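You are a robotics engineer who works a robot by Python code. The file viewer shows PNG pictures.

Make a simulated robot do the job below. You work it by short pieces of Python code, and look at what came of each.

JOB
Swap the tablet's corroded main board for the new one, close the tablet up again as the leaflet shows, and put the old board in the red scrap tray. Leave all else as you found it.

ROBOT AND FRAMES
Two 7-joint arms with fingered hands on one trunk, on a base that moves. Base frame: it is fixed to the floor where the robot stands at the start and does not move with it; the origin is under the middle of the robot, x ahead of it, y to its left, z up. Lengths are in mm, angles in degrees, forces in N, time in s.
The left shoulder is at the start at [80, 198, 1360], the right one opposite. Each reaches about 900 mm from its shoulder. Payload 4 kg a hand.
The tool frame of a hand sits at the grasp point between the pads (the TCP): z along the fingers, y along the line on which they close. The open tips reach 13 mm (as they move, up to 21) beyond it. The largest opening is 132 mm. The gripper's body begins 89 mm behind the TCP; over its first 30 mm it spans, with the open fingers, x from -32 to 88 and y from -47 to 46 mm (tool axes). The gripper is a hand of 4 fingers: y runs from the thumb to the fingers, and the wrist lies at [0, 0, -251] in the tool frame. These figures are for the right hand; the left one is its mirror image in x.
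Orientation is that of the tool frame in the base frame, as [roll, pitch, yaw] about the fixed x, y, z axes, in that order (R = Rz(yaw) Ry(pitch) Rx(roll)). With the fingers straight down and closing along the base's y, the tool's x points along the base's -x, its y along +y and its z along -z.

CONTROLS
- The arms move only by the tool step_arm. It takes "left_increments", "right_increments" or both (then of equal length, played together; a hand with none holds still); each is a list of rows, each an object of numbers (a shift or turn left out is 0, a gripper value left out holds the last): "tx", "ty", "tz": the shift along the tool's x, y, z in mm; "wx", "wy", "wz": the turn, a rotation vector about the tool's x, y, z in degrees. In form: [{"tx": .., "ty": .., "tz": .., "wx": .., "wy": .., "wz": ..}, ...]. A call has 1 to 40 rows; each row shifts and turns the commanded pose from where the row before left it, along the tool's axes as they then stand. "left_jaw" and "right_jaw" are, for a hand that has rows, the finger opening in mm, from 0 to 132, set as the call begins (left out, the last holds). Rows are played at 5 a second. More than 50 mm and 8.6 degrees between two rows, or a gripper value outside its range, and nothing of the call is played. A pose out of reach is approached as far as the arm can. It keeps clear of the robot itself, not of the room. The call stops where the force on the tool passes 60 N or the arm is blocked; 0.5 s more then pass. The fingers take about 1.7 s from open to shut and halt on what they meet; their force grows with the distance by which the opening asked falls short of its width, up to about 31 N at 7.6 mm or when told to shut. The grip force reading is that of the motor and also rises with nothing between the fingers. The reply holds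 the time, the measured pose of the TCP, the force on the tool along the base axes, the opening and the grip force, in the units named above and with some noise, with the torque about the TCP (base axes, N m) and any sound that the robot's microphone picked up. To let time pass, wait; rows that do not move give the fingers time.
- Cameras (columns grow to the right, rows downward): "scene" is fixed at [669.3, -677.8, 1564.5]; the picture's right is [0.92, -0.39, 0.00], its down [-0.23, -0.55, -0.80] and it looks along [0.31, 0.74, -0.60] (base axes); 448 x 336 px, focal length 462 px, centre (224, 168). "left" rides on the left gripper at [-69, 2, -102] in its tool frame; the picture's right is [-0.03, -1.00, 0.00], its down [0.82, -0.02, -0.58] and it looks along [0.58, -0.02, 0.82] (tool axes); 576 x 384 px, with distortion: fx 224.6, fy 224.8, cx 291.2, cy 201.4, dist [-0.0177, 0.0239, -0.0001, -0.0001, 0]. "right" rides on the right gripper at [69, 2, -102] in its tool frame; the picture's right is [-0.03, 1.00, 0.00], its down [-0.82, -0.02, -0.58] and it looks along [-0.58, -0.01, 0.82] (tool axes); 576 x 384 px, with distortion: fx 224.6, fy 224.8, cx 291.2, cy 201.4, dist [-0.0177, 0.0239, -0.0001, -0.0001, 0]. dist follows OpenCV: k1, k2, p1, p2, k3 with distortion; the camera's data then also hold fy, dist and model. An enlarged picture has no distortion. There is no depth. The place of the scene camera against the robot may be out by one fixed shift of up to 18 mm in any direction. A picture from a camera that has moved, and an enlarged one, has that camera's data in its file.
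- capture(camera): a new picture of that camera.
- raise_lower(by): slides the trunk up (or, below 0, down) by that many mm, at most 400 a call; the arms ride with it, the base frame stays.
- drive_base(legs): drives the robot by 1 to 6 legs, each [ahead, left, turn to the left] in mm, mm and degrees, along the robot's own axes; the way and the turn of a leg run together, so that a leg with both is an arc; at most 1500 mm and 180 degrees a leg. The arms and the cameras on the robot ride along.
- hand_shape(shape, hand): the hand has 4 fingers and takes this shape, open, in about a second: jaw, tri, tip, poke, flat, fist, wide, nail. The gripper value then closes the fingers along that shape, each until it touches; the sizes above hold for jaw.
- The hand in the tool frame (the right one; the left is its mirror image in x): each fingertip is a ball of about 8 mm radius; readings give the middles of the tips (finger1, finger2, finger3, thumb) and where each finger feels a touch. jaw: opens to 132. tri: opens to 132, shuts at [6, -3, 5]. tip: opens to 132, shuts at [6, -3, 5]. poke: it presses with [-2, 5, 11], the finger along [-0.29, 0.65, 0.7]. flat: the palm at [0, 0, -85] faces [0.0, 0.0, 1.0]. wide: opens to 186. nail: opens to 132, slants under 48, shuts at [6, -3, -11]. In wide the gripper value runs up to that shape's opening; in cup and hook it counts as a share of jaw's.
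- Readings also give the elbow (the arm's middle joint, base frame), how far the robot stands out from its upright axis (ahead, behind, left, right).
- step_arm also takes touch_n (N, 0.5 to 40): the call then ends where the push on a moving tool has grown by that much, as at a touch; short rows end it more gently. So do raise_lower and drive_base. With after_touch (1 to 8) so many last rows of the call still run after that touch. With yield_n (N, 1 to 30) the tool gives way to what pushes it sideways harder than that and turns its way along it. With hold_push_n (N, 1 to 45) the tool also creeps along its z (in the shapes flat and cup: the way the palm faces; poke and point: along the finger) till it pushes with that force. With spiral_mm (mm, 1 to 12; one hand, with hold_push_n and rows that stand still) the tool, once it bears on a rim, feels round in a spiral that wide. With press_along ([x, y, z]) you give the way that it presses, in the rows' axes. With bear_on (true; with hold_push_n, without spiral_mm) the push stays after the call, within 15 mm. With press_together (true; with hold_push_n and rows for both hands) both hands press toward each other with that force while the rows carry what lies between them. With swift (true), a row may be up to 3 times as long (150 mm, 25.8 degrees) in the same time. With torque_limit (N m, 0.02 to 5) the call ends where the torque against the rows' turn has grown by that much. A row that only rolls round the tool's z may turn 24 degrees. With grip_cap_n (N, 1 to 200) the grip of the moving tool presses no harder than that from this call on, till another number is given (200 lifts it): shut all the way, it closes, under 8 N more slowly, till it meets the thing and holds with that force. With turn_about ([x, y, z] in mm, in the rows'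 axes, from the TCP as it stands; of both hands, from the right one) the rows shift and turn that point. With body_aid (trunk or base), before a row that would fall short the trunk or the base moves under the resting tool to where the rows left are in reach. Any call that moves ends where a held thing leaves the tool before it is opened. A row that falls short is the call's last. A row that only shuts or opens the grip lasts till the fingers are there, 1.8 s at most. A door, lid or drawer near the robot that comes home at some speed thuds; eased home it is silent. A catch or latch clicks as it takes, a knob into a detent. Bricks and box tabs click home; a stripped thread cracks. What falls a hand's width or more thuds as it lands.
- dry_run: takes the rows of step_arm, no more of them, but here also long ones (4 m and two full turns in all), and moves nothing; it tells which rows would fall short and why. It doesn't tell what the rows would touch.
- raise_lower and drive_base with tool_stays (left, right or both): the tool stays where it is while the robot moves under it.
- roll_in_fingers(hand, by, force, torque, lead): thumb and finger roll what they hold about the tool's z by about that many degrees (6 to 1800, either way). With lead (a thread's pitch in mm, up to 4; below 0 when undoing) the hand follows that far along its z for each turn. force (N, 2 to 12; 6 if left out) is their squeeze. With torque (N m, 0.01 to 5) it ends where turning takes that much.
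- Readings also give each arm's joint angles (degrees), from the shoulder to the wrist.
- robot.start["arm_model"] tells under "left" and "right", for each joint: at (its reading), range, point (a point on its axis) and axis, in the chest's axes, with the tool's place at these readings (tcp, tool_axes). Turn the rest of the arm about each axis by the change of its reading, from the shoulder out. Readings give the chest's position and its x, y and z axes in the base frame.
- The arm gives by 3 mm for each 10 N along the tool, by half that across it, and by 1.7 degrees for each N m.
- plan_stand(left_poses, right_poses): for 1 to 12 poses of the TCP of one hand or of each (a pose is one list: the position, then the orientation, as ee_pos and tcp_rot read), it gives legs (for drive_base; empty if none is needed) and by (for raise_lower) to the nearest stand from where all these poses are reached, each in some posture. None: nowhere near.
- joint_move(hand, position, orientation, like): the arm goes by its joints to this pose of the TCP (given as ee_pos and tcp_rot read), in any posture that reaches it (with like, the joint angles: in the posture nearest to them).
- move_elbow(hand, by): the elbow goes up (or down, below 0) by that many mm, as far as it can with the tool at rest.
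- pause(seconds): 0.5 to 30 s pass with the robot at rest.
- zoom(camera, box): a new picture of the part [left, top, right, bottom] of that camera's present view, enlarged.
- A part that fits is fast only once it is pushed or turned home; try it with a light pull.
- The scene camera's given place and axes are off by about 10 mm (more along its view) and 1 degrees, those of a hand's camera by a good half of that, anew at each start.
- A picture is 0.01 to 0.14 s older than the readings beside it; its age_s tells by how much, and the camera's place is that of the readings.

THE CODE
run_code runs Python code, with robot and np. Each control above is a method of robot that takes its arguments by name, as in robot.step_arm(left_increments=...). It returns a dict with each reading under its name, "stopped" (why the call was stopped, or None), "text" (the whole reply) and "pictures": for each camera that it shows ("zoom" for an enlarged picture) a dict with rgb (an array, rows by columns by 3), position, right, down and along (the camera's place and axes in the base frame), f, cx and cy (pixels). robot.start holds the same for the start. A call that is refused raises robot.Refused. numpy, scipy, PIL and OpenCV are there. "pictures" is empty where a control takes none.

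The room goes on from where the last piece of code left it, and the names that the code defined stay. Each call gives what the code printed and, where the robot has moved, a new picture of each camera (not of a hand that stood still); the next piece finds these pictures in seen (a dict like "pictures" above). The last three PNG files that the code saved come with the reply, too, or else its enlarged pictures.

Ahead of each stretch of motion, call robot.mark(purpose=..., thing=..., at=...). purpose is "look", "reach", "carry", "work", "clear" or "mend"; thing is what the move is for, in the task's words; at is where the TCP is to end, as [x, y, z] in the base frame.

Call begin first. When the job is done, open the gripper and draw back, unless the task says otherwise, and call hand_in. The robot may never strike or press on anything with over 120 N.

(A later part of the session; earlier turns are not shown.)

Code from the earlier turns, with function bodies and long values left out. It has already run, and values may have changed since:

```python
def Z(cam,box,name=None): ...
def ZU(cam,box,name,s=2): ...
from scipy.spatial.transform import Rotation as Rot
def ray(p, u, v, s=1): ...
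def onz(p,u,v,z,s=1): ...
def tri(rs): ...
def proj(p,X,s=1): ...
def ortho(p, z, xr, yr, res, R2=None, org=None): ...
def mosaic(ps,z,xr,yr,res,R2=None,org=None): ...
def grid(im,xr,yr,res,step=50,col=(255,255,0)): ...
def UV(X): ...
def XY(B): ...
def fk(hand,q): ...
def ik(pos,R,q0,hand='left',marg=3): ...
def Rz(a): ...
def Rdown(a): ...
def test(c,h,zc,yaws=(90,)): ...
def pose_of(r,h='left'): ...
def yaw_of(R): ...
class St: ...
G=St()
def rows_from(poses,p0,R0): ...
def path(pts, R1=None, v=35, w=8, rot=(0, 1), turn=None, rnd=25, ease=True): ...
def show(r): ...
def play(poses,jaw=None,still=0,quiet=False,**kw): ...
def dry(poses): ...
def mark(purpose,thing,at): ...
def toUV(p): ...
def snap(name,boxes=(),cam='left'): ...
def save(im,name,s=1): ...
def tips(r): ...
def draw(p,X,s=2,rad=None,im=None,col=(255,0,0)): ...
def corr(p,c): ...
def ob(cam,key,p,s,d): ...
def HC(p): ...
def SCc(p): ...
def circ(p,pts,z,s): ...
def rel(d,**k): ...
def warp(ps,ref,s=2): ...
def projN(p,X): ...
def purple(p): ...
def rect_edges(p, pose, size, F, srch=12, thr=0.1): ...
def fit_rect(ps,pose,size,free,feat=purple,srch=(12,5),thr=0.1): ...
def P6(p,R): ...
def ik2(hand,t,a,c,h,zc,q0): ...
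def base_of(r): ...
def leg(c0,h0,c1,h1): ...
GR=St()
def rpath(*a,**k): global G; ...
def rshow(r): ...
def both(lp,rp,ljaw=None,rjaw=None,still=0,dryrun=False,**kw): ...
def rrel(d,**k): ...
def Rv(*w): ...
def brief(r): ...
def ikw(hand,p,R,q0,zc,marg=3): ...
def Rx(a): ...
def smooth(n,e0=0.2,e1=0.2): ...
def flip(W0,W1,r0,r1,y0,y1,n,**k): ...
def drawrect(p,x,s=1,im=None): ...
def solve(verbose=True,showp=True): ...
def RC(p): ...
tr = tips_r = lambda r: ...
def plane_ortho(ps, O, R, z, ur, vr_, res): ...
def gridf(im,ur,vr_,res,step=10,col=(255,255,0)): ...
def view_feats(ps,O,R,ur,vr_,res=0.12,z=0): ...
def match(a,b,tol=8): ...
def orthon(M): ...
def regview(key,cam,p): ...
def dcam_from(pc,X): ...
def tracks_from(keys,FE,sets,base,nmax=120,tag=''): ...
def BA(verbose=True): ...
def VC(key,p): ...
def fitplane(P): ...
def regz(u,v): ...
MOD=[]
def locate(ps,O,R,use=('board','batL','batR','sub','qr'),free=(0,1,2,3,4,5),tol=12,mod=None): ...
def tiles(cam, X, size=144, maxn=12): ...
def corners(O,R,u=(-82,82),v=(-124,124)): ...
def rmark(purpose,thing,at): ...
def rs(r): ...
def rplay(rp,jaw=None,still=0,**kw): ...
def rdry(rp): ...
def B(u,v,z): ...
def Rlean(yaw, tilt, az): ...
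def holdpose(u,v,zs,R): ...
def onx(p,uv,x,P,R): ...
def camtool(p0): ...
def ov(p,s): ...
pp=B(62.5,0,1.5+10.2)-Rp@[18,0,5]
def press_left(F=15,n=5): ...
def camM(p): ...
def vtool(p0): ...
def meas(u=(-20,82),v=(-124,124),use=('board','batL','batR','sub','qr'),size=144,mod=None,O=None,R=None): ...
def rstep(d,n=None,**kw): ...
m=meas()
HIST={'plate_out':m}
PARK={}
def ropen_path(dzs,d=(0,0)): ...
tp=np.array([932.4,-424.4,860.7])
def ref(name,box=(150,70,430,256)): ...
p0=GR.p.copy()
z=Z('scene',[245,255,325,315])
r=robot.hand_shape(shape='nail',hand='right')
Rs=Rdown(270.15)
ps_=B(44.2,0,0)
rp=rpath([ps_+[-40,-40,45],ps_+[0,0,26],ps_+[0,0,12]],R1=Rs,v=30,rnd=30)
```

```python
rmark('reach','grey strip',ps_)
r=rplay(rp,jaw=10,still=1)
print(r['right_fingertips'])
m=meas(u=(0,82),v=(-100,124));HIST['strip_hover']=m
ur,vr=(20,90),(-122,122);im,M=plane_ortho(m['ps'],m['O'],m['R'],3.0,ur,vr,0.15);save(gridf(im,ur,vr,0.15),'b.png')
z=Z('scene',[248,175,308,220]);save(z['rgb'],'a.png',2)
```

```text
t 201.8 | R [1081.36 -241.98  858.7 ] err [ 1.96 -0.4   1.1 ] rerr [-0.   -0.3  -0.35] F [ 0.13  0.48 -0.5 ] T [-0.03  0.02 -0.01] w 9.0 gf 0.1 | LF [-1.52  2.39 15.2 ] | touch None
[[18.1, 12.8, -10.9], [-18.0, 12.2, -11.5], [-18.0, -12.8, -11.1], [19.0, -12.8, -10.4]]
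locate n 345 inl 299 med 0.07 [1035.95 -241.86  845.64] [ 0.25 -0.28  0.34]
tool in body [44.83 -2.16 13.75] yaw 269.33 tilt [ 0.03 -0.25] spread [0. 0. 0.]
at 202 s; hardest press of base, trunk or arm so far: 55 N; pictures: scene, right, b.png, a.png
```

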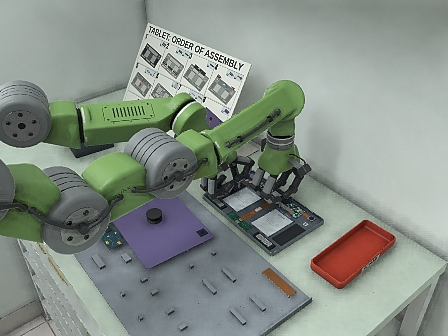

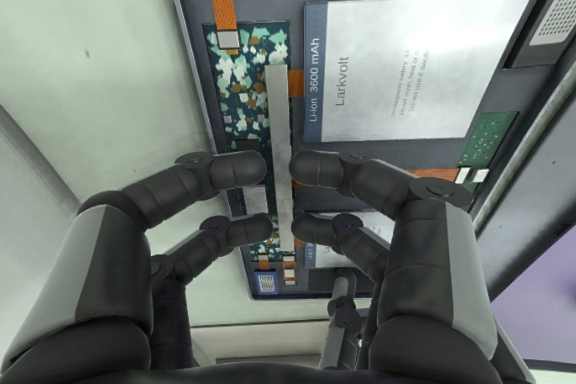

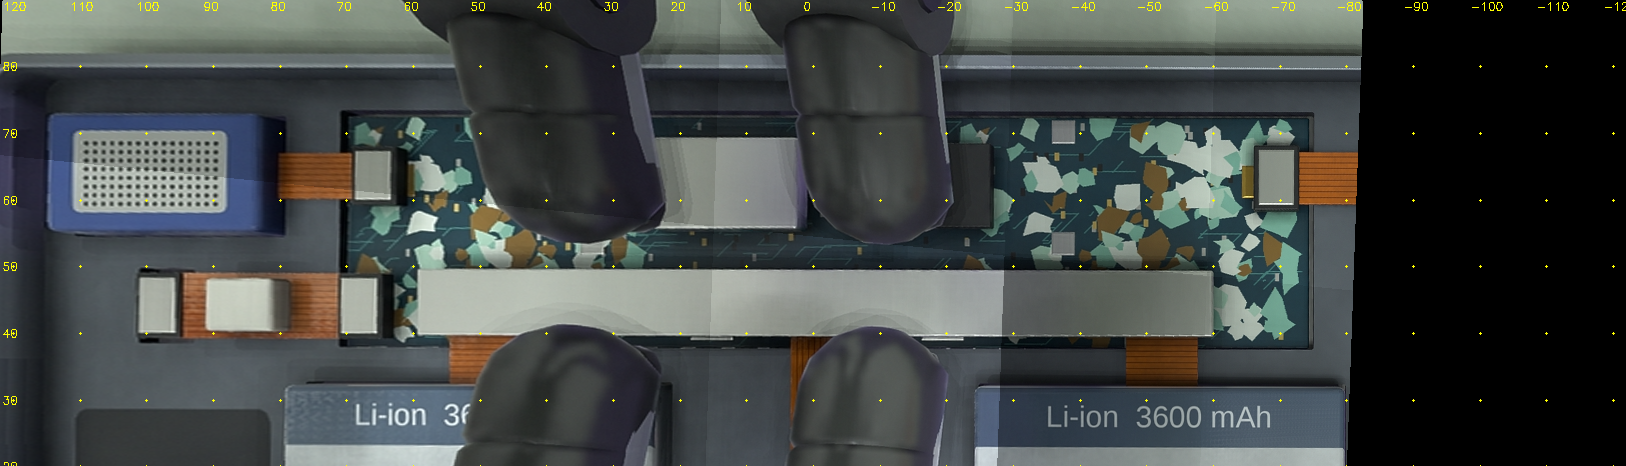

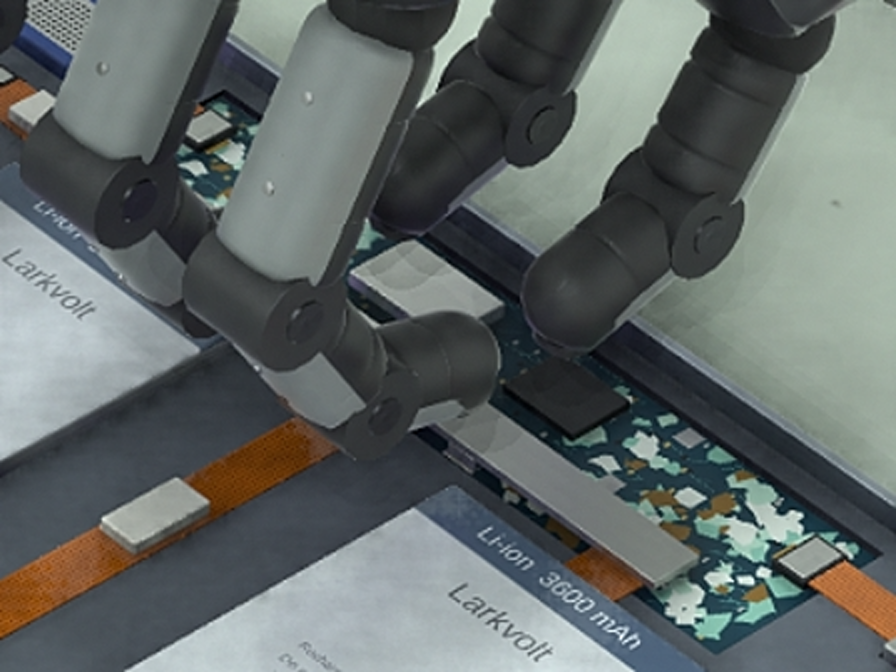

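```python
def goto_body(m,pb,yaw=None,n=3,tilt=False,**kw):
    # move so that the tool comes to pb in the body frame (relative to the last measurement)
    d=m['R']@(np.array(pb,float)-m['pb']);dy=0 if yaw is None else (yaw-yaw_of(m['Rb'])+180)%360-180
    rp=[(GR.p+d*i/n,Rz(dy*i/n)@GR.R) for i in range(1,n+1)]
    return rp
rp=goto_body(m,[44.4,0,4],270,n=2);rp+=[(rp[-1][0]+[0,0,-1.4*i],rp[-1][1]) for i in range(1,5)]
r=rplay(rp,touch_n=2.0,still=1)
m=meas(u=(0,82),v=(-100,124))
z=Z('scene',[248,180,308,225]);save(z['rgb'],'a.png',2)
z=Z('right',[200,120,380,240]);save(z['rgb'],'b.png',1.6)
```

```text
t 203.3 | R [1079.22 -240.35  844.3 ] err [ 0.21 -0.97  2.05] rerr [-0.1  -0.2  -0.42] F [-0.09  0.44  0.8 ] T [ 0.02 -0.01 -0.01] w 9.0 gf 0.0 | LF [-0.99  2.04 15.3 ] | touch [None, [-23.1, 13.6, -3.9], [-18.3, -13.7, -3.0], None]
locate n 406 inl 357 med 0.07 [1036.76 -241.01  845.2 ] [ 0.02 -0.05  0.26]
tool in body [44.15  0.96 -1.39] yaw 270.04 tilt [ 0.07 -0.23] spread [0. 0. 0.]
at 203 s; hardest press of base, trunk or arm so far: 55 N; pictures: scene, right, a.png, b.png
```

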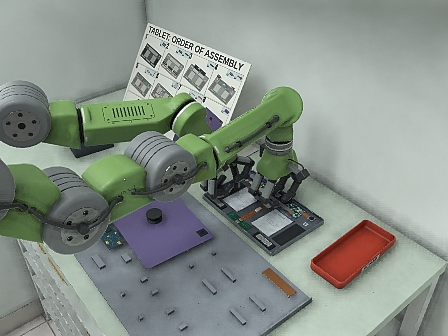

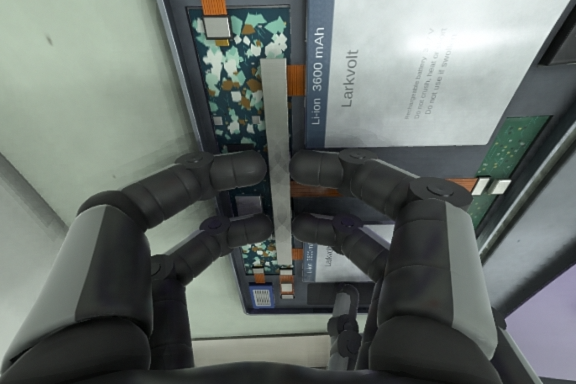

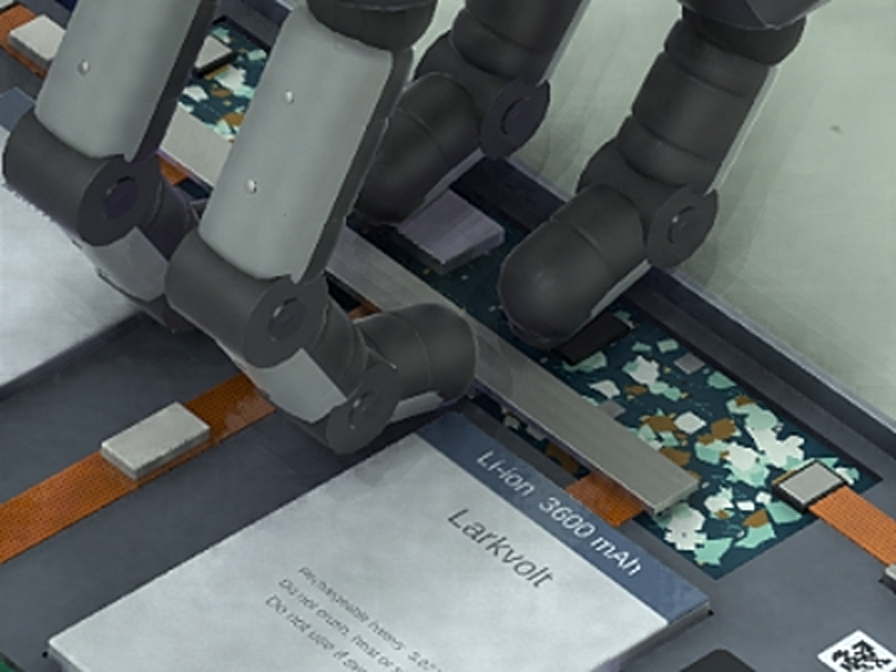

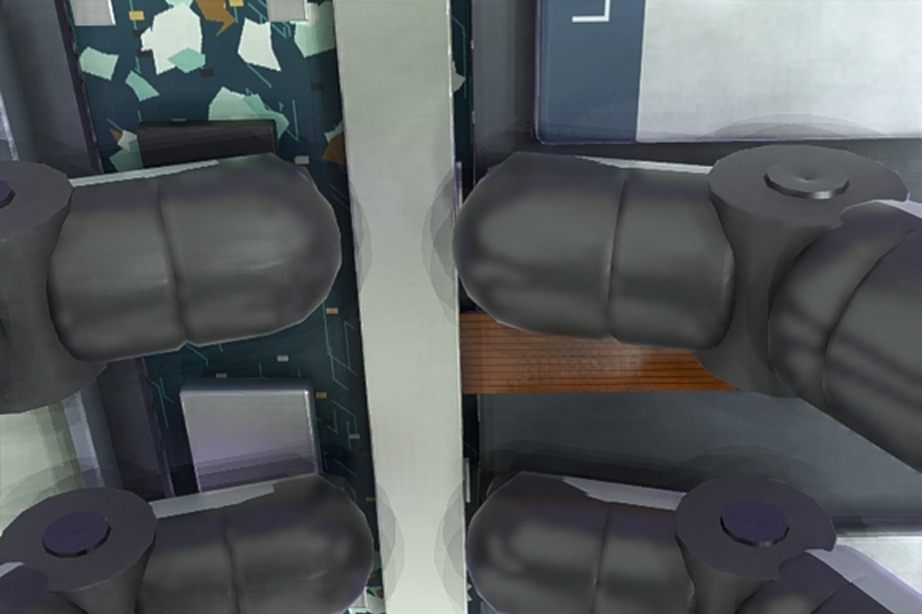

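```python
r=rplay([],jaw=0,still=3,grip_cap_n=14)
print(r['right_fingertips'],r.get('right_touch'))
ref('strip_seated')
m=meas(u=(0,82),v=(-100,124));HIST['strip_grip']=m
z=Z('right',[200,120,380,240]);save(z['rgb'],'b.png',1.6)
```

```text
t 204.3 | R [1079.03 -240.3   844.7 ] err [ 0.02 -0.92  2.45] rerr [-0.1  -0.2  -0.42] F [-0.06 -0.39  1.35] T [-0.   -0.01  0.02] w 2.8 gf 13.7 | LF [-1.63  1.79 15.13] | touch [[19.2, 5.0, -2.7], [-17.5, 5.5, -2.3], [-19.2, -5.6, -3.2], [22.4, -5.3, -2.9]]
[[17.2, 9.9, -9.7], [-18.2, 9.6, -11.1], [-17.9, -9.9, -10.2], [19.3, -9.9, -9.7]] [[19.2, 5.0, -2.7], [-17.5, 5.5, -2.3], [-19.2, -5.6, -3.2], [22.4, -5.3, -2.9]]
locate n 433 inl 387 med 0.06 [1036.72 -241.02  845.18] [-0.   -0.07  0.26]
tool in body [44.01  1.   -1.04] yaw 270.02 tilt [ 0.05 -0.17] spread [0. 0. 0.]
at 204 s; hardest press of base, trunk or arm so far: 55 N; pictures: scene, right, b.png
```

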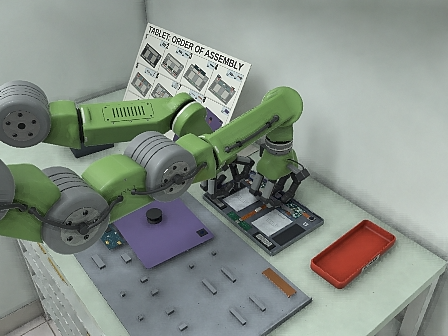

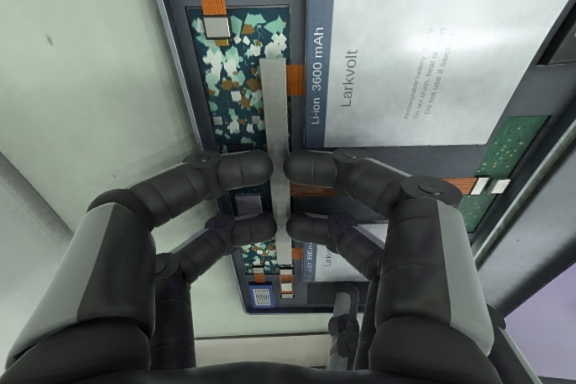

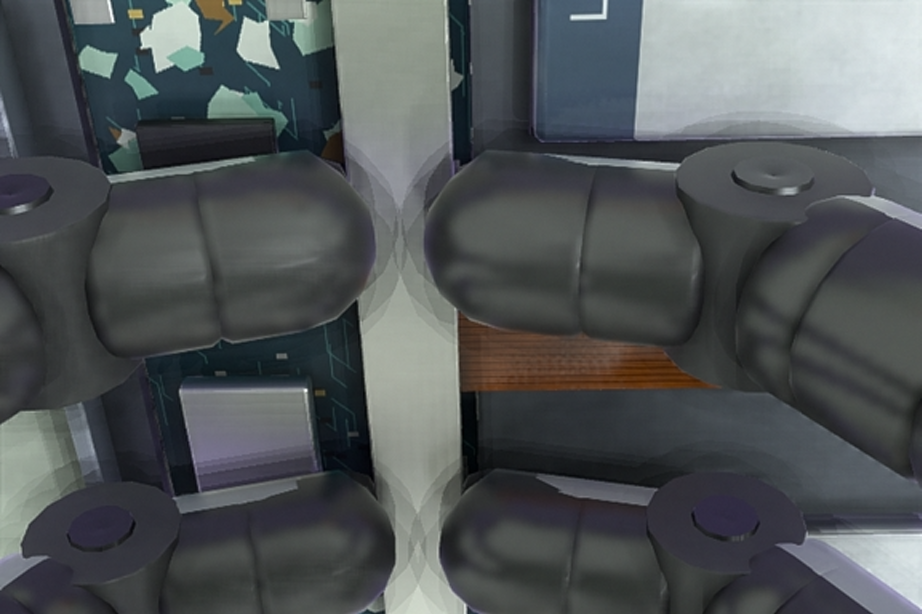

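```python
def pull(n=7,F=7.0,step=1.0):
    r=rplay([(GR.p+[0,0,step*i],GR.R) for i in range(1,n+1)],touch_n=F,still=1)
    print(r['right_fingertips']);return r
rmark('work','pull the grey strip off its clips',GR.p+[0,0,8])
r=pull(8)
z=Z('scene',[248,178,308,223]);save(z['rgb'],'a.png',2)
z=Z('right',[170,40,410,280]);save(z['rgb'],'b.png',1.6)
```

```text
t 206.5 | R [1080.71 -240.97  852.6 ] err [ 1.7  -1.59  2.35] rerr [-0.1  -0.2  -0.42] F [ 0.69  0.23 -0.4 ] T [-0.    0.02  0.01] w 2.6 gf 14.2 | LF [-0.83  1.89 15.5 ] | touch [[19.8, 5.5, -2.6], [-17.5, 5.2, -2.7], [-19.0, -5.1, -2.7], [21.3, -5.1, -3.3]]
   ! heard: pop
[[17.2, 9.9, -9.7], [-18.2, 9.6, -11.1], [-17.9, -9.9, -10.2], [19.3, -9.9, -9.7]]
at 206 s; hardest press of base, trunk or arm so far: 55 N; pictures: scene, right, a.png, b.png
```

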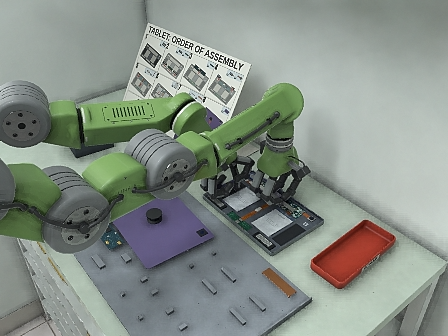

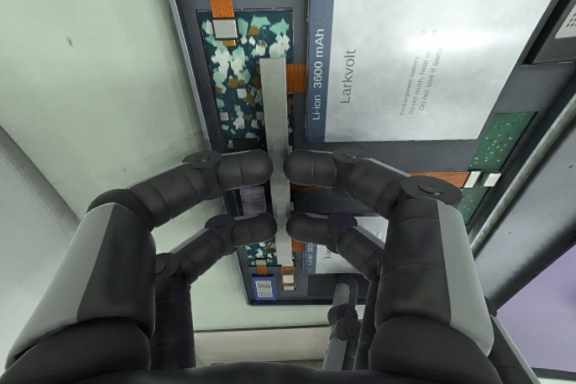

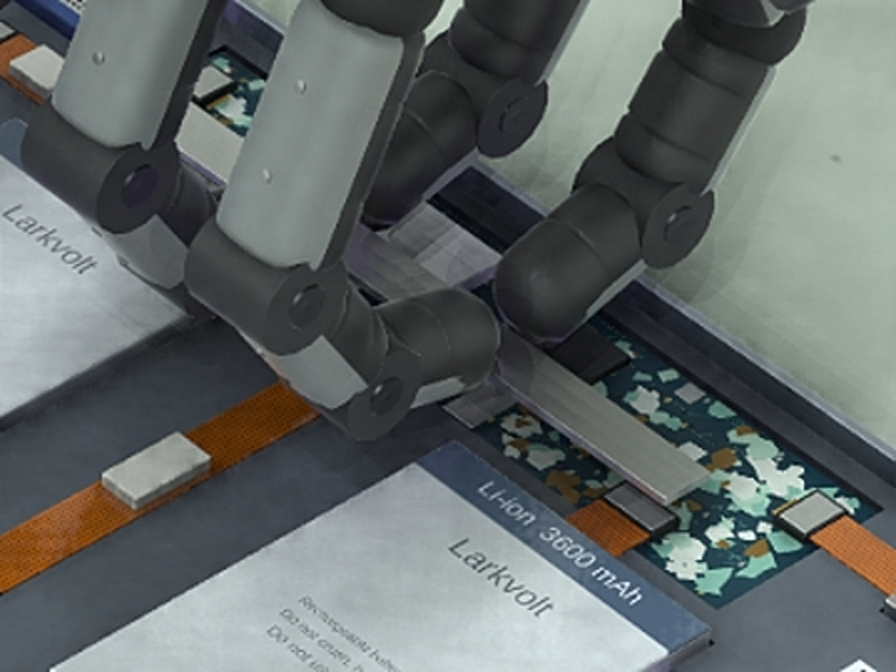

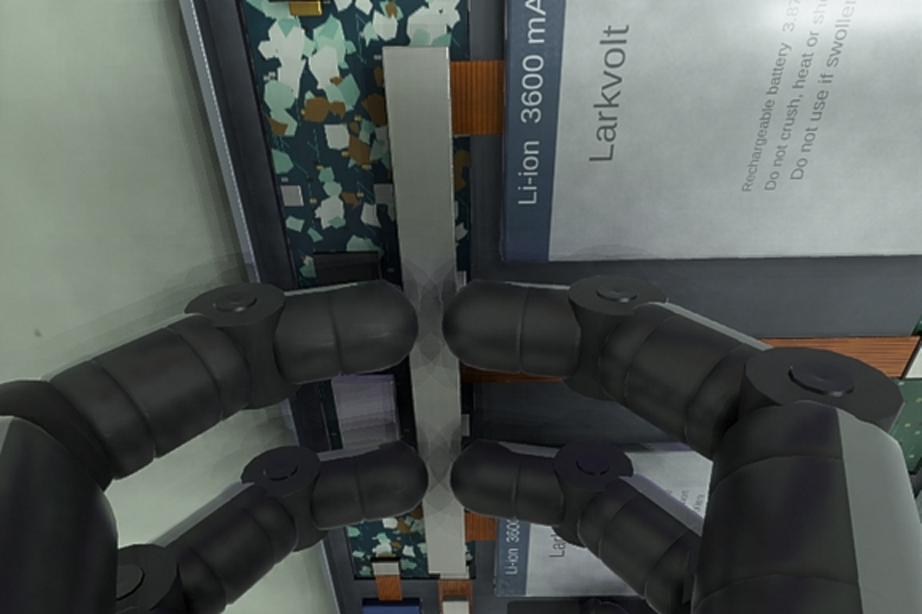

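```python
def carry_to(tp,thing,R1=None,up=22,hi=28,stop=8,v=35,via=None):
    tp=np.array(tp,float);d=tp-GR.p;d[2]=0;d/=max(1e-6,np.linalg.norm(d))
    zt=max(GR.p[2]+up,tp[2]+hi)
    pts=[np.r_[GR.p[:2],zt]]+(via or [])+[np.r_[tp[:2],zt],tp+[0,0,stop]]
    rp=rpath(pts,R1=R1,v=v,rnd=min(up,hi-stop)*1.0,rot=(0.08,0.92))
    if not rdry(rp): return None
    rmark('carry',thing,tp);return rplay(rp)
def land(F=1.8,maxd=16,step=1.6):
    r=rplay([(GR.p+[0,0,-step*i],GR.R) for i in range(1,int(maxd/step)+1)],touch_n=F);print(r['right_fingertips']);return r
r=carry_to([908,-320,843.8],'grey strip to the parts mat')
if r and not r['stopped']: r=land()
```

```text
9 every row is in reach
t 208.7 | R [ 910.23 -321.34  851.8 ] err [ 2.23 -1.34 -0.  ] rerr [-0.1  -0.3  -0.42] F [-0.15 -0.17  0.  ] T [-0.01 -0.01 -0.05] w 2.6 gf 14.3 | LF [-0.98  0.58 15.  ] | touch [[19.5, 4.0, -3.0], [-17.4, 4.9, -3.0], [-19.5, -5.3, -2.3], [21.7, -5.4, -3.1]]
t 210.7 | R [ 907.61 -320.3   844.1 ] err [0. 0. 0.] rerr [-0.1  -0.2  -0.42] F [-0.8   0.12  0.6 ] T [ 0.03 -0.02  0.02] w 2.6 gf 13.6 | LF [ 0.62  1.49 15.1 ] | touch [[16.4, 4.8, -2.9], [-19.6, 5.0, -2.8], [-17.0, -4.8, -2.8], [17.4, -5.3, -3.1]]
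   ! stopped in row 7 (right hand): the force on the tool changed by as much as was asked; the commanded pose now lies on the row's line, as far along as the tool got
[[17.2, 9.9, -9.7], [-18.1, 10.2, -10.6], [-17.9, -9.9, -10.2], [17.7, -9.9, -9.6]]
at 211 s; hardest press of base, trunk or arm so far: 55 N; pictures: scene, right
```

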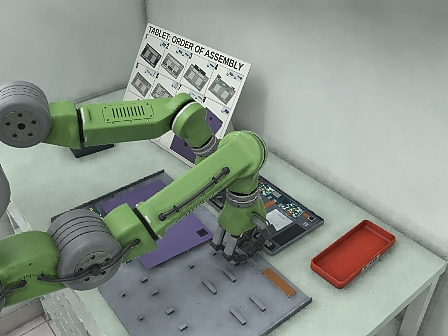

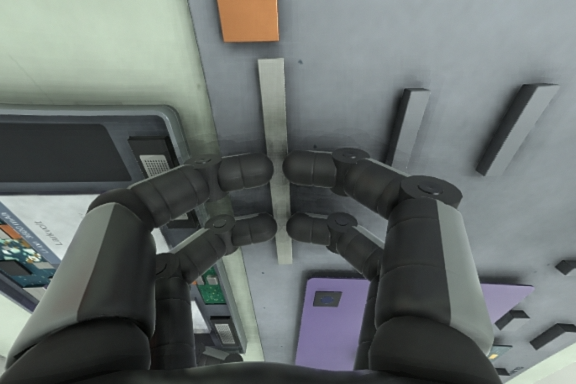

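```python
def release(thing,jaw,to,name=None,**kw):
    if name: ref(name+'_park');PARK[name]=(GR.p.copy(),GR.R.copy())
    p0=GR.p.copy();to=np.array(to,float);rmark('clear',thing,p0+to)
    k=[(0,0),(0,0.01),(0,0.1),(0.03,0.35),(0.25,0.65),(0.65,0.9),(1,1)]
    return rplay([(p0+[to[0]*a,to[1]*a,to[2]*b],GR.R) for a,b in k],jaw=jaw,**kw)
r=release('grey strip',11,[25,5,48],'strip')
z=Z('scene',[220,235,300,295]);save(z['rgb'],'a.png',1.5)
r=robot.hand_shape(shape='jaw',hand='right');G.last=r
m=meas(u=(-82,82),v=(-124,124));HIST['both_batts']=m
ur,vr=(-85,85),(-124,124);im,M=plane_ortho(m['ps'],m['O'],m['R'],3.0,ur,vr,0.2);save(gridf(im,ur,vr,0.2),'b.png')
```

```text
t 213.2 | R [ 934.05 -314.76  894.  ] err [1.44 0.54 1.9 ] rerr [-0.1  -0.1  -0.42] F [-0.99  0.17 -0.1 ] T [ 0.01  0.01 -0.04] w 9.9 gf 0.0 | LF [ 0.52  0.37 15.4 ] | touch None
locate n 772 inl 702 med 0.05 [1036.15 -240.59  845.75] [ 0.12 -0.05  0.24]
tool in body [-101.9   -74.69   47.83] yaw 270.19 tilt [ 0.07 -0.25] spread [0. 0. 0.]
at 214 s; hardest press of base, trunk or arm so far: 55 N; pictures: scene, right, a.png, b.png
```

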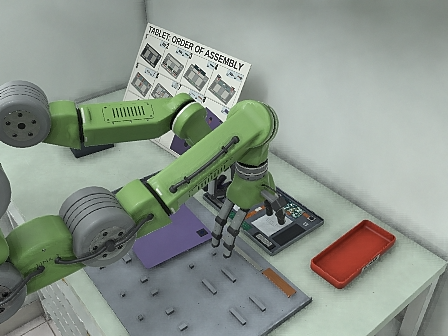

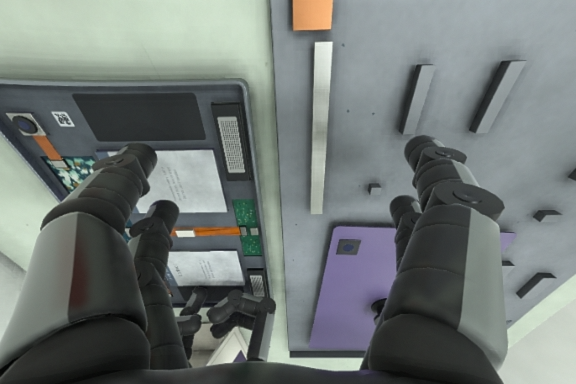

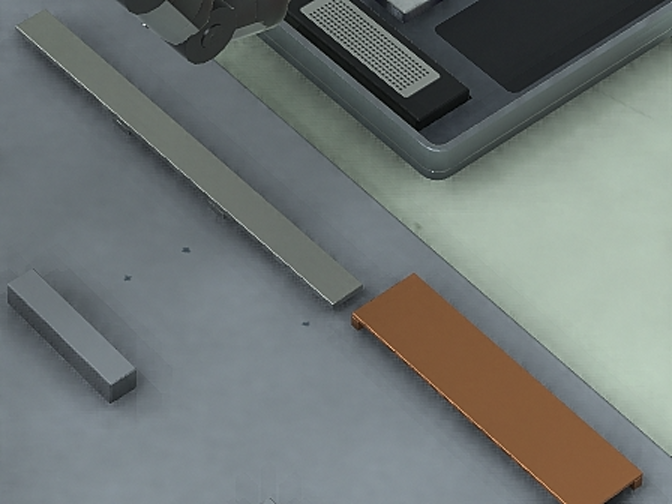

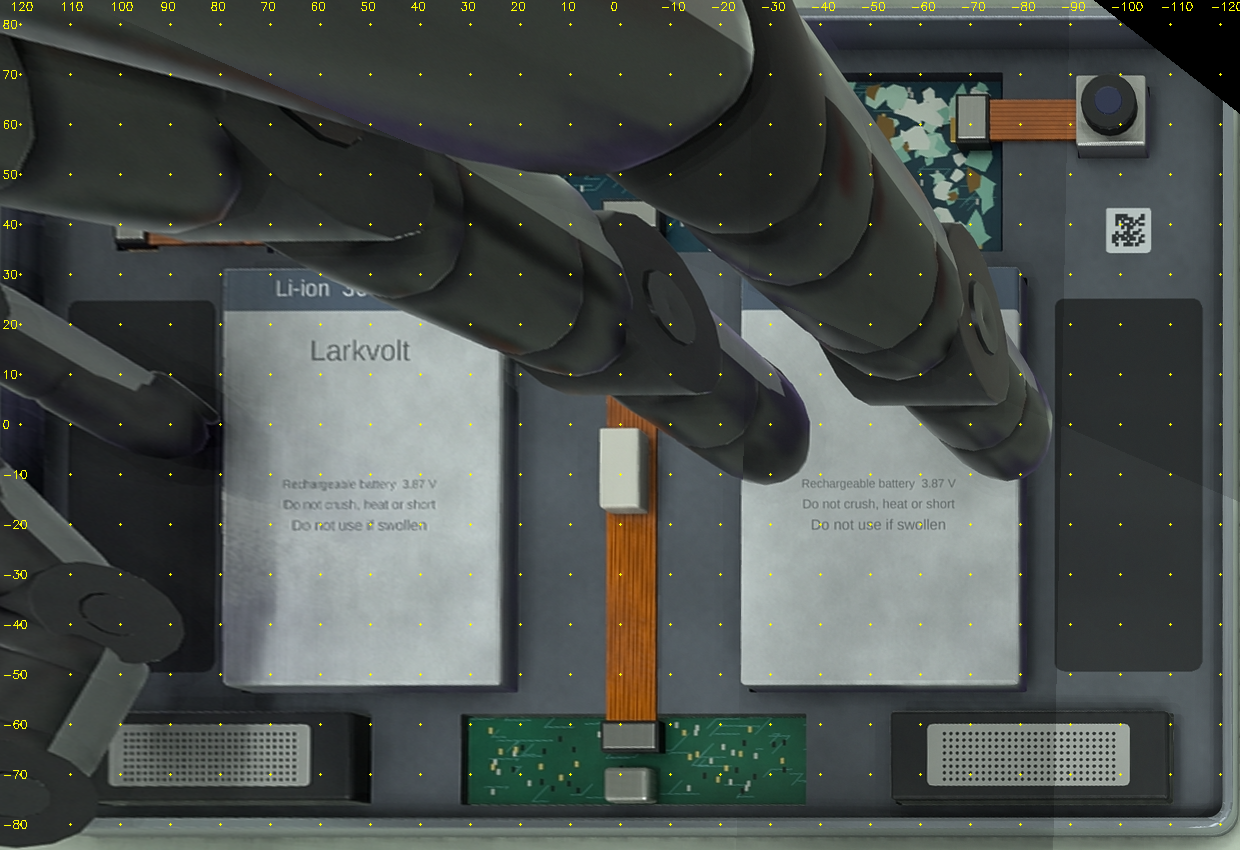

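```python
Ob=np.array([1036.0,-241.0,845.6]);Rb=Rz(0.25)
Rs=Rdown(270.6)
pb=B(-10.3,-52.1,16.2)
rp=rpath([pb+[-10,-2,26],pb+[0,0,8]],R1=Rs,v=25,rnd=20)
if rdry(rp):
    rmark('reach','right battery',pb)
    r=rplay(rp,jaw=69,still=1)
    m=meas(u=(-82,82),v=(-110,60));HIST['batR_hover']=m
    print(r['right_fingertips'])
ur,vr=(-85,85),(-124,30);im,M=plane_ortho(m['ps'],m['O'],m['R'],3.1,ur,vr,0.17);save(gridf(im,ur,vr,0.17),'b.png')
```

```text
6 every row is in reach
t 216.1 | R [1027.36 -293.01  872.  ] err [1.43 0.14 2.2 ] rerr [ 0.  -0.5 -0.2] F [-0.67 -0.54 -0.2 ] T [-0.01 -0.01  0.01] w 68.6 gf 0.1 | LF [ 0.63  0.03 16.9 ] | touch None
locate n 815 inl 597 med 0.05 [1035.12 -241.69  845.57] [ 0.15 -0.1   0.09]
tool in body [ -8.53 -52.83  26.71] yaw 270.25 tilt [ 0.21 -0.21] spread [0. 0. 0.]
[[17.7, 41.2, 4.8], [-18.2, 39.7, 4.7], [-17.8, -41.0, 4.7], [18.3, -44.7, 5.3]]
at 216 s; hardest press of base, trunk or arm so far: 55 N; pictures: scene, right, b.png
```

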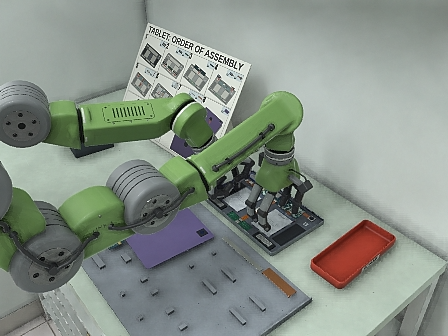

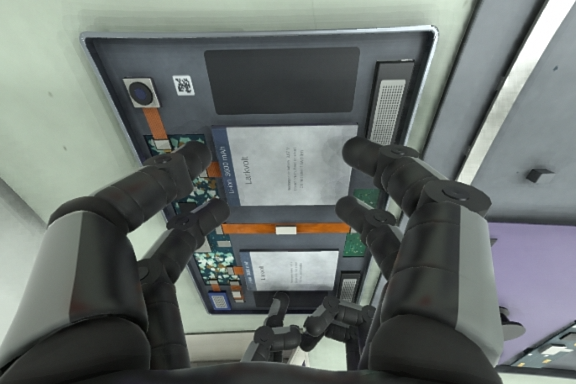

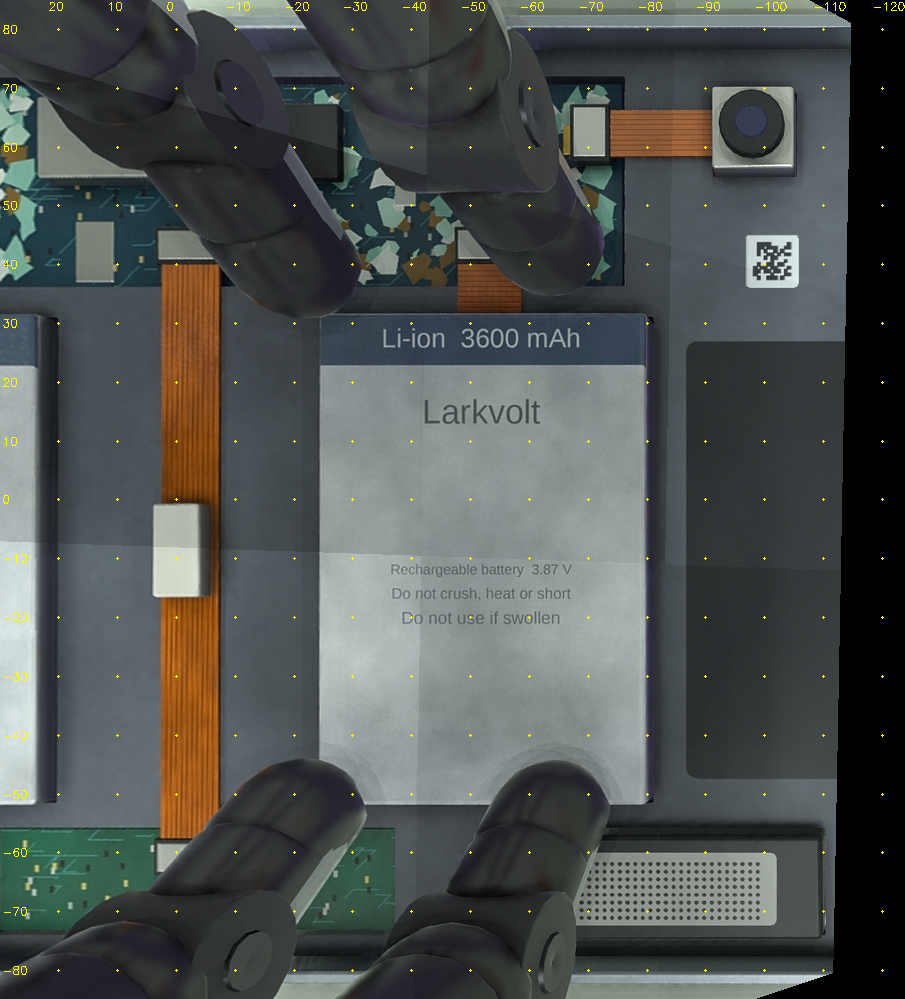

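```python
rp=goto_body(m,[-10.8,-52.0,20.5],270,n=2);rp+=[(rp[-1][0]+[0,0,-1.2*i],rp[-1][1]) for i in range(1,5)]
r=rplay(rp,touch_n=2.0,still=1);print(r['right_fingertips'])
m=meas(u=(-82,82),v=(-110,60))
z=Z('scene',[240,200,300,245]);save(z['rgb'],'a.png',2)
z=Z('right',[170,100,400,250]);save(z['rgb'],'b.png',1.8)
```

```text
t 218.0 | R [1025.69 -293.79  861.9 ] err [ 2.02 -1.49  3.11] rerr [ 0.1  -0.3  -0.45] F [ 0.46 -0.23  1.5 ] T [-0.02  0.06 -0.02] w 69.0 gf 0.1 | LF [-0.52  1.49 17.2 ] | touch [[17.5, 40.8, 12.4], [-18.3, 41.5, 12.5], None, None]
[[16.9, 42.1, 5.5], [-18.0, 41.8, 4.9], [-18.4, -41.5, 5.2], [18.7, -43.3, 4.7]]
locate n 742 inl 525 med 0.06 [1035.94 -241.09  845.75] [ 0.13 -0.18  0.21]
tool in body [-11.17 -52.37  16.01] yaw 269.78 tilt [ 0.15 -0.23] spread [0. 0. 0.]
at 218 s; hardest press of base, trunk or arm so far: 55 N; pictures: scene, right, a.png, b.png
```

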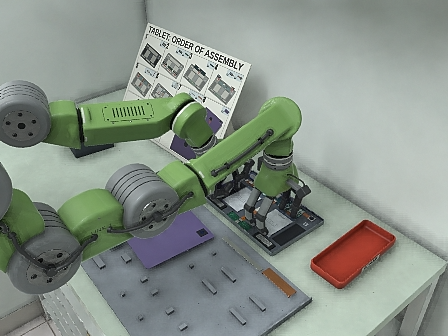

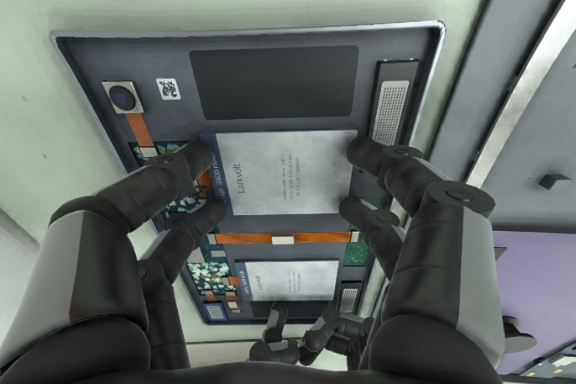

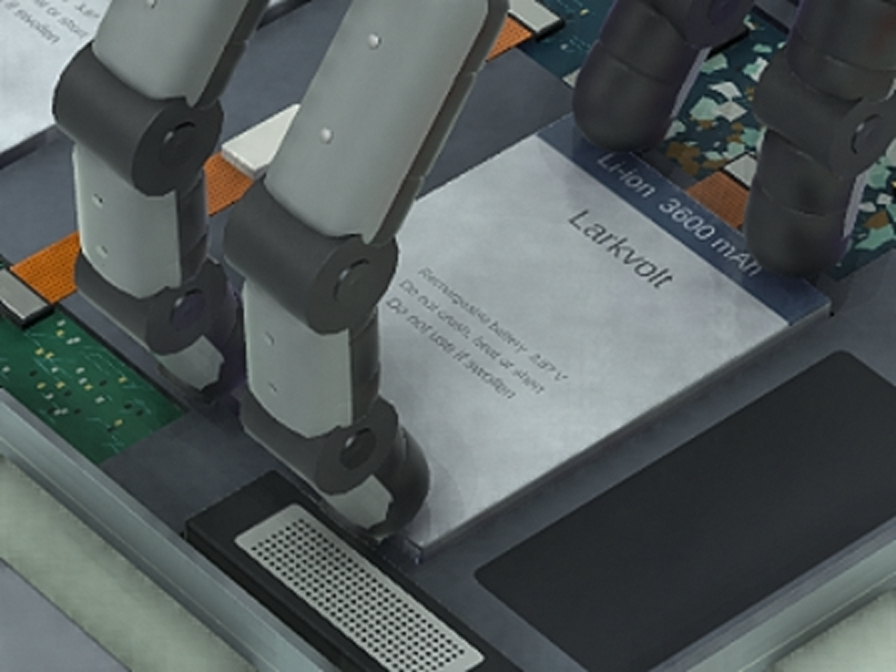

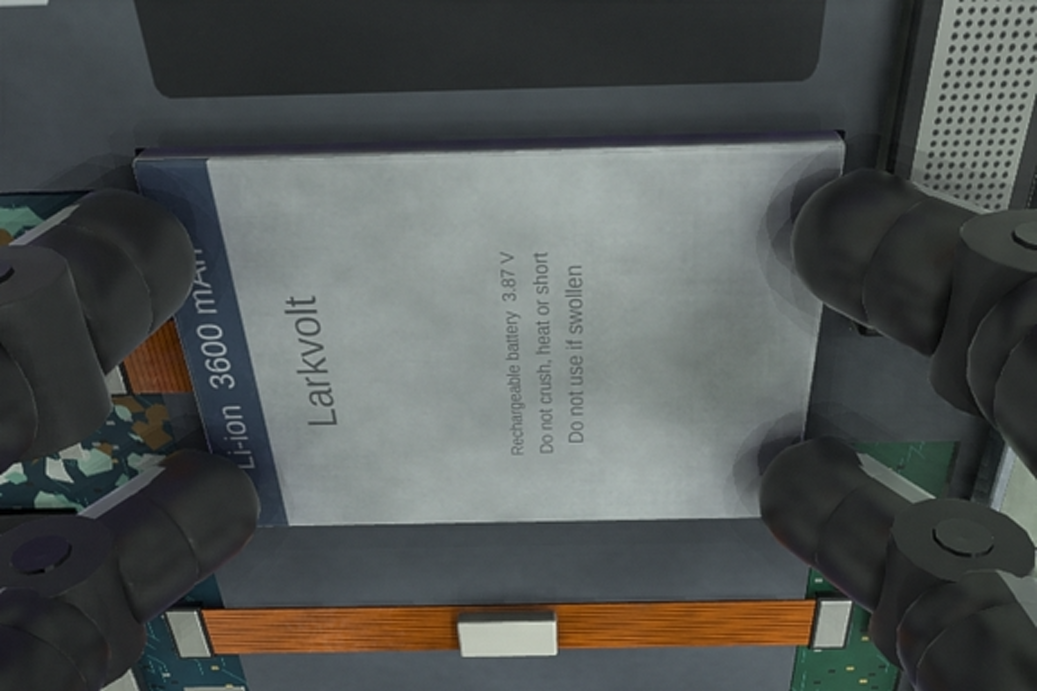

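```python
r=rplay([],jaw=50,still=3,grip_cap_n=18)
print(r['right_fingertips'])
ref('batR_seated',(130,60,450,273))
m=meas(u=(-82,82),v=(-110,60));HIST['batR_grip']=m
if sum(t is not None for t in r['right_touch'])>=4:
    rmark('work','pull the right battery out of its seat',GR.p+[0,0,8])
    r=pull(8,F=3.0)
z=Z('scene',[240,196,300,241]);save(z['rgb'],'a.png',2)
z=Z('right',[170,100,400,250]);save(z['rgb'],'b.png',1.8)
```

```text
t 218.9 | R [1025.69 -293.79  862.1 ] err [ 2.02 -1.49  3.31] rerr [ 0.1  -0.3  -0.45] F [ 0.05 -0.07  1.38] T [-0.01  0.08 -0.01] w 63.4 gf 18.2 | LF [-0.64  0.78 16.56] | touch [[17.7, 41.3, 14.7], [-18.0, 41.5, 14.4], [-18.1, -41.8, 14.5], [17.8, -42.9, 14.6]]
[[17.9, 39.9, 4.0], [-17.8, 40.2, 4.6], [-18.6, -41.7, 4.7], [18.1, -39.3, 4.4]]
locate n 675 inl 480 med 0.11 [1035.77 -241.14  845.82] [ 0.15 -0.02  0.37]
tool in body [-11.12 -52.32  16.12] yaw 269.60 tilt [ 0.29 -0.25] spread [0. 0. 0.]
t 220.1 | R [1025.26 -292.73  861.7 ] err [0. 0. 0.] rerr [-0.1  -0.1  -0.25] F [-1.8  0.6  2.2] T [-0.06 -0.03  0.16] w 55.3 gf 0.0 | LF [ 0.33  0.43 15.7 ] | touch [[17.1, 39.6, 14.6], [-18.9, 39.8, 14.4], [-17.1, -44.2, 14.2], [23.5, -33.9, 14.0]]
   ! stopped in row 3 (right hand): the force on the tool changed by as much as was asked; the commanded pose now lies on the row's line, as far along as the tool got
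[[18.2, 38.0, 5.6], [-17.4, 38.4, 5.4], [-17.9, -43.0, 6.0], [17.7, -30.8, 4.5]]
at 220 s; hardest press of base, trunk or arm so far: 55 N; pictures: scene, right, a.png, b.png
```

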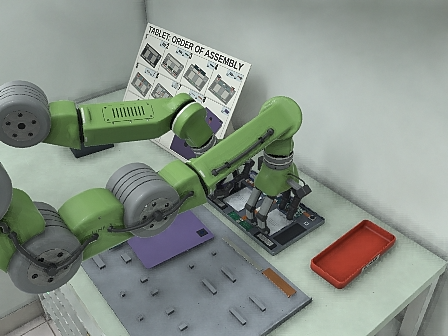

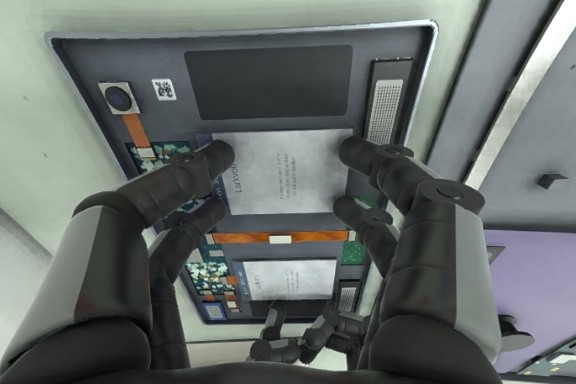

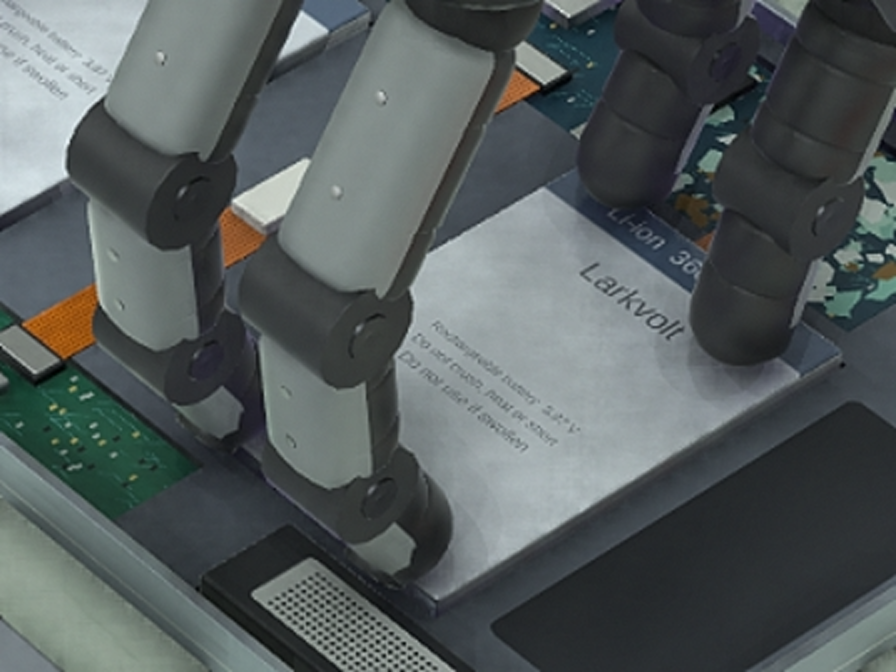

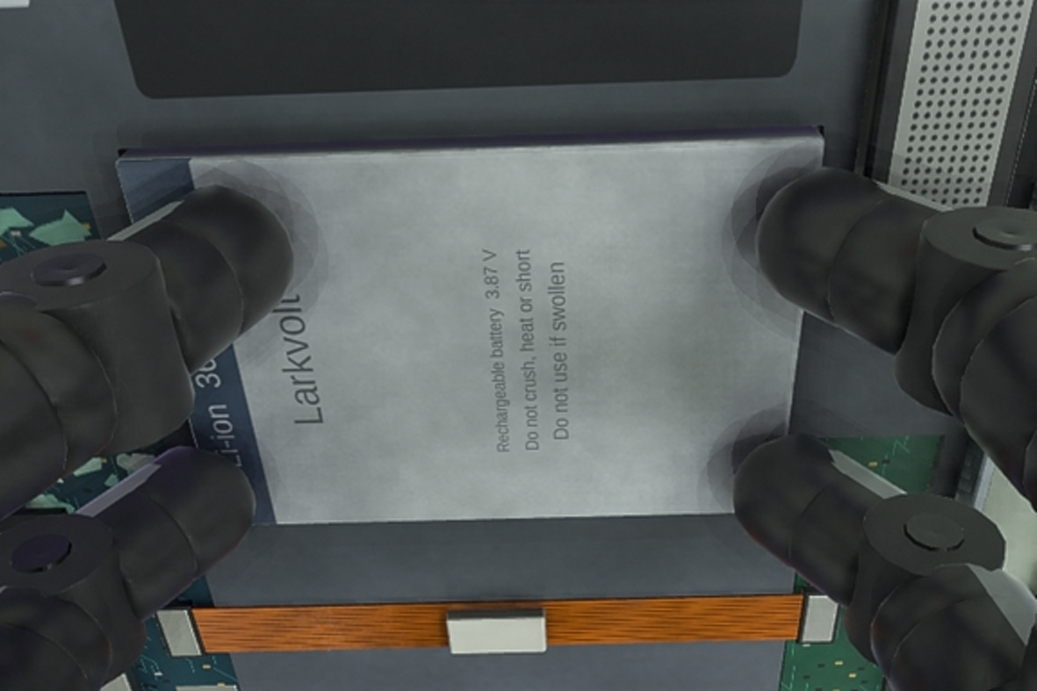

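```python
m=meas(u=(-82,82),v=(-110,60))
rmark('mend','right battery: regrip deeper',B(-10,-52,15.5))
d=m['R']@(np.array([-10.3,-52,18.5])-m['pb'])
r=rplay([(GR.p+[0,0,d[2]],GR.R),(GR.p+[0,0,d[2]],GR.R),(GR.p+d,Rz(270-yaw_of(m['Rb']))@GR.R)],jaw=71,still=1)
print(r['right_fingertips'])
m=meas(u=(-82,82),v=(-110,60))
z=Z('right',[170,100,400,250]);save(z['rgb'],'b.png',1.8)
```

```text
locate n 640 inl 455 med 0.12 [1036.61 -240.87  845.2 ] [0.23 0.03 0.98]
tool in body [-13.27 -52.21  16.7 ] yaw 269.23 tilt [ 0.14 -0.23] spread [0. 0. 0.]
t 221.4 | R [1028.27 -291.6   862.4 ] err [ 0.05  0.88 -1.1 ] rerr [-0.1  -0.1  -0.21] F [ 0.19 -0.05  0.1 ] T [ 0.04 -0.01 -0.02] w 69.3 gf 0.1 | LF [ 0.9   0.27 16.3 ] | touch None
[[18.2, 43.0, 4.9], [-17.8, 43.2, 5.2], [-17.2, -39.7, 5.2], [17.8, -43.2, 4.8]]
locate n 699 inl 505 med 0.10 [1036.97 -241.51  845.74] [0.19 0.02 0.73]
tool in body [ -9.68 -50.93  17.7 ] yaw 270.20 tilt [ 0.19 -0.37] spread [0. 0. 0.]
at 221 s; hardest press of base, trunk or arm so far: 55 N; pictures: scene, right, b.png
```

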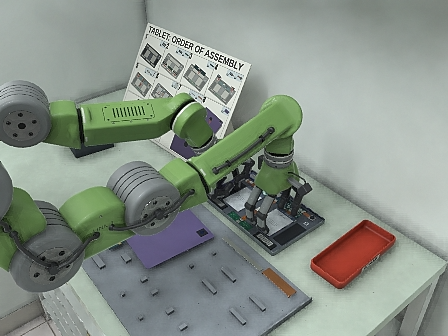

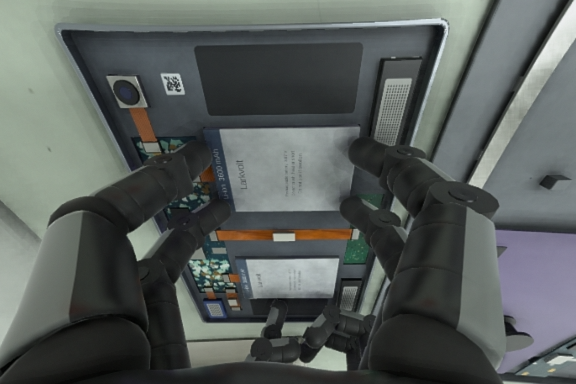

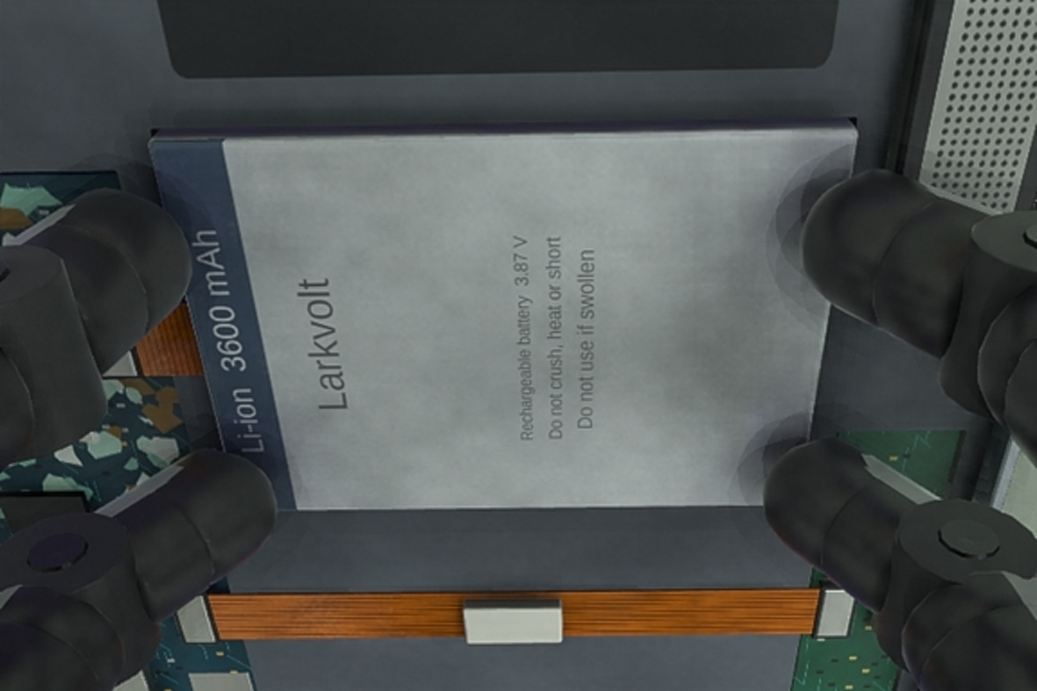

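```python
for mm in (HIST['batR_hover'],m):
    Oa,Ra=locate(mm['ps'],mm['O'],mm['R'],use=('board','batL','sub','qr'))
    Oc,Rc=locate(mm['ps'],Oa,Ra,use=('batR',),free=(0,1,5))
    print('   batR vs body',Ra.T@(Oc+Rc@[-10,-52,3.1]-Oa),Rot.from_matrix(Ra.T@Rc).as_rotvec(degrees=True))
from collections import Counter
print(Counter(x[2] for x in MOD))
rr=robot.pause(seconds=0.5);print(rr['right_fingertips'],rr['right_grip_width'],rr.get('right_touch'))
```

```text
locate n 580 inl 532 med 0.14 [1035.55 -241.65  844.81] [1.14 0.57 0.61]
locate n 433 inl 171 med 0.37 [1035.25 -240.8   844.81] [1.14 0.56 0.38]
   batR vs body [-10.5  -51.1    3.08] [ 0.   -0.   -0.23]
locate n 524 inl 474 med 0.15 [1037.67 -241.52  844.95] [1.28 0.61 1.18]
locate n 308 inl 99 med 0.42 [1037.28 -240.47  844.95] [1.28 0.61 0.92]
   batR vs body [-10.6  -50.9    3.07] [ 0.   -0.01 -0.26]
Counter({'batR': 1614, 'batL': 1384, 'board': 1231, 'sub': 548, 'qr': 238})
[[18.2, 43.0, 4.9], [-17.8, 43.2, 5.2], [-18.8, -43.9, 4.8], [17.8, -43.2, 4.8]] 70.2 None
at 222 s; hardest press of base, trunk or arm so far: 55 N; pictures: scene
```

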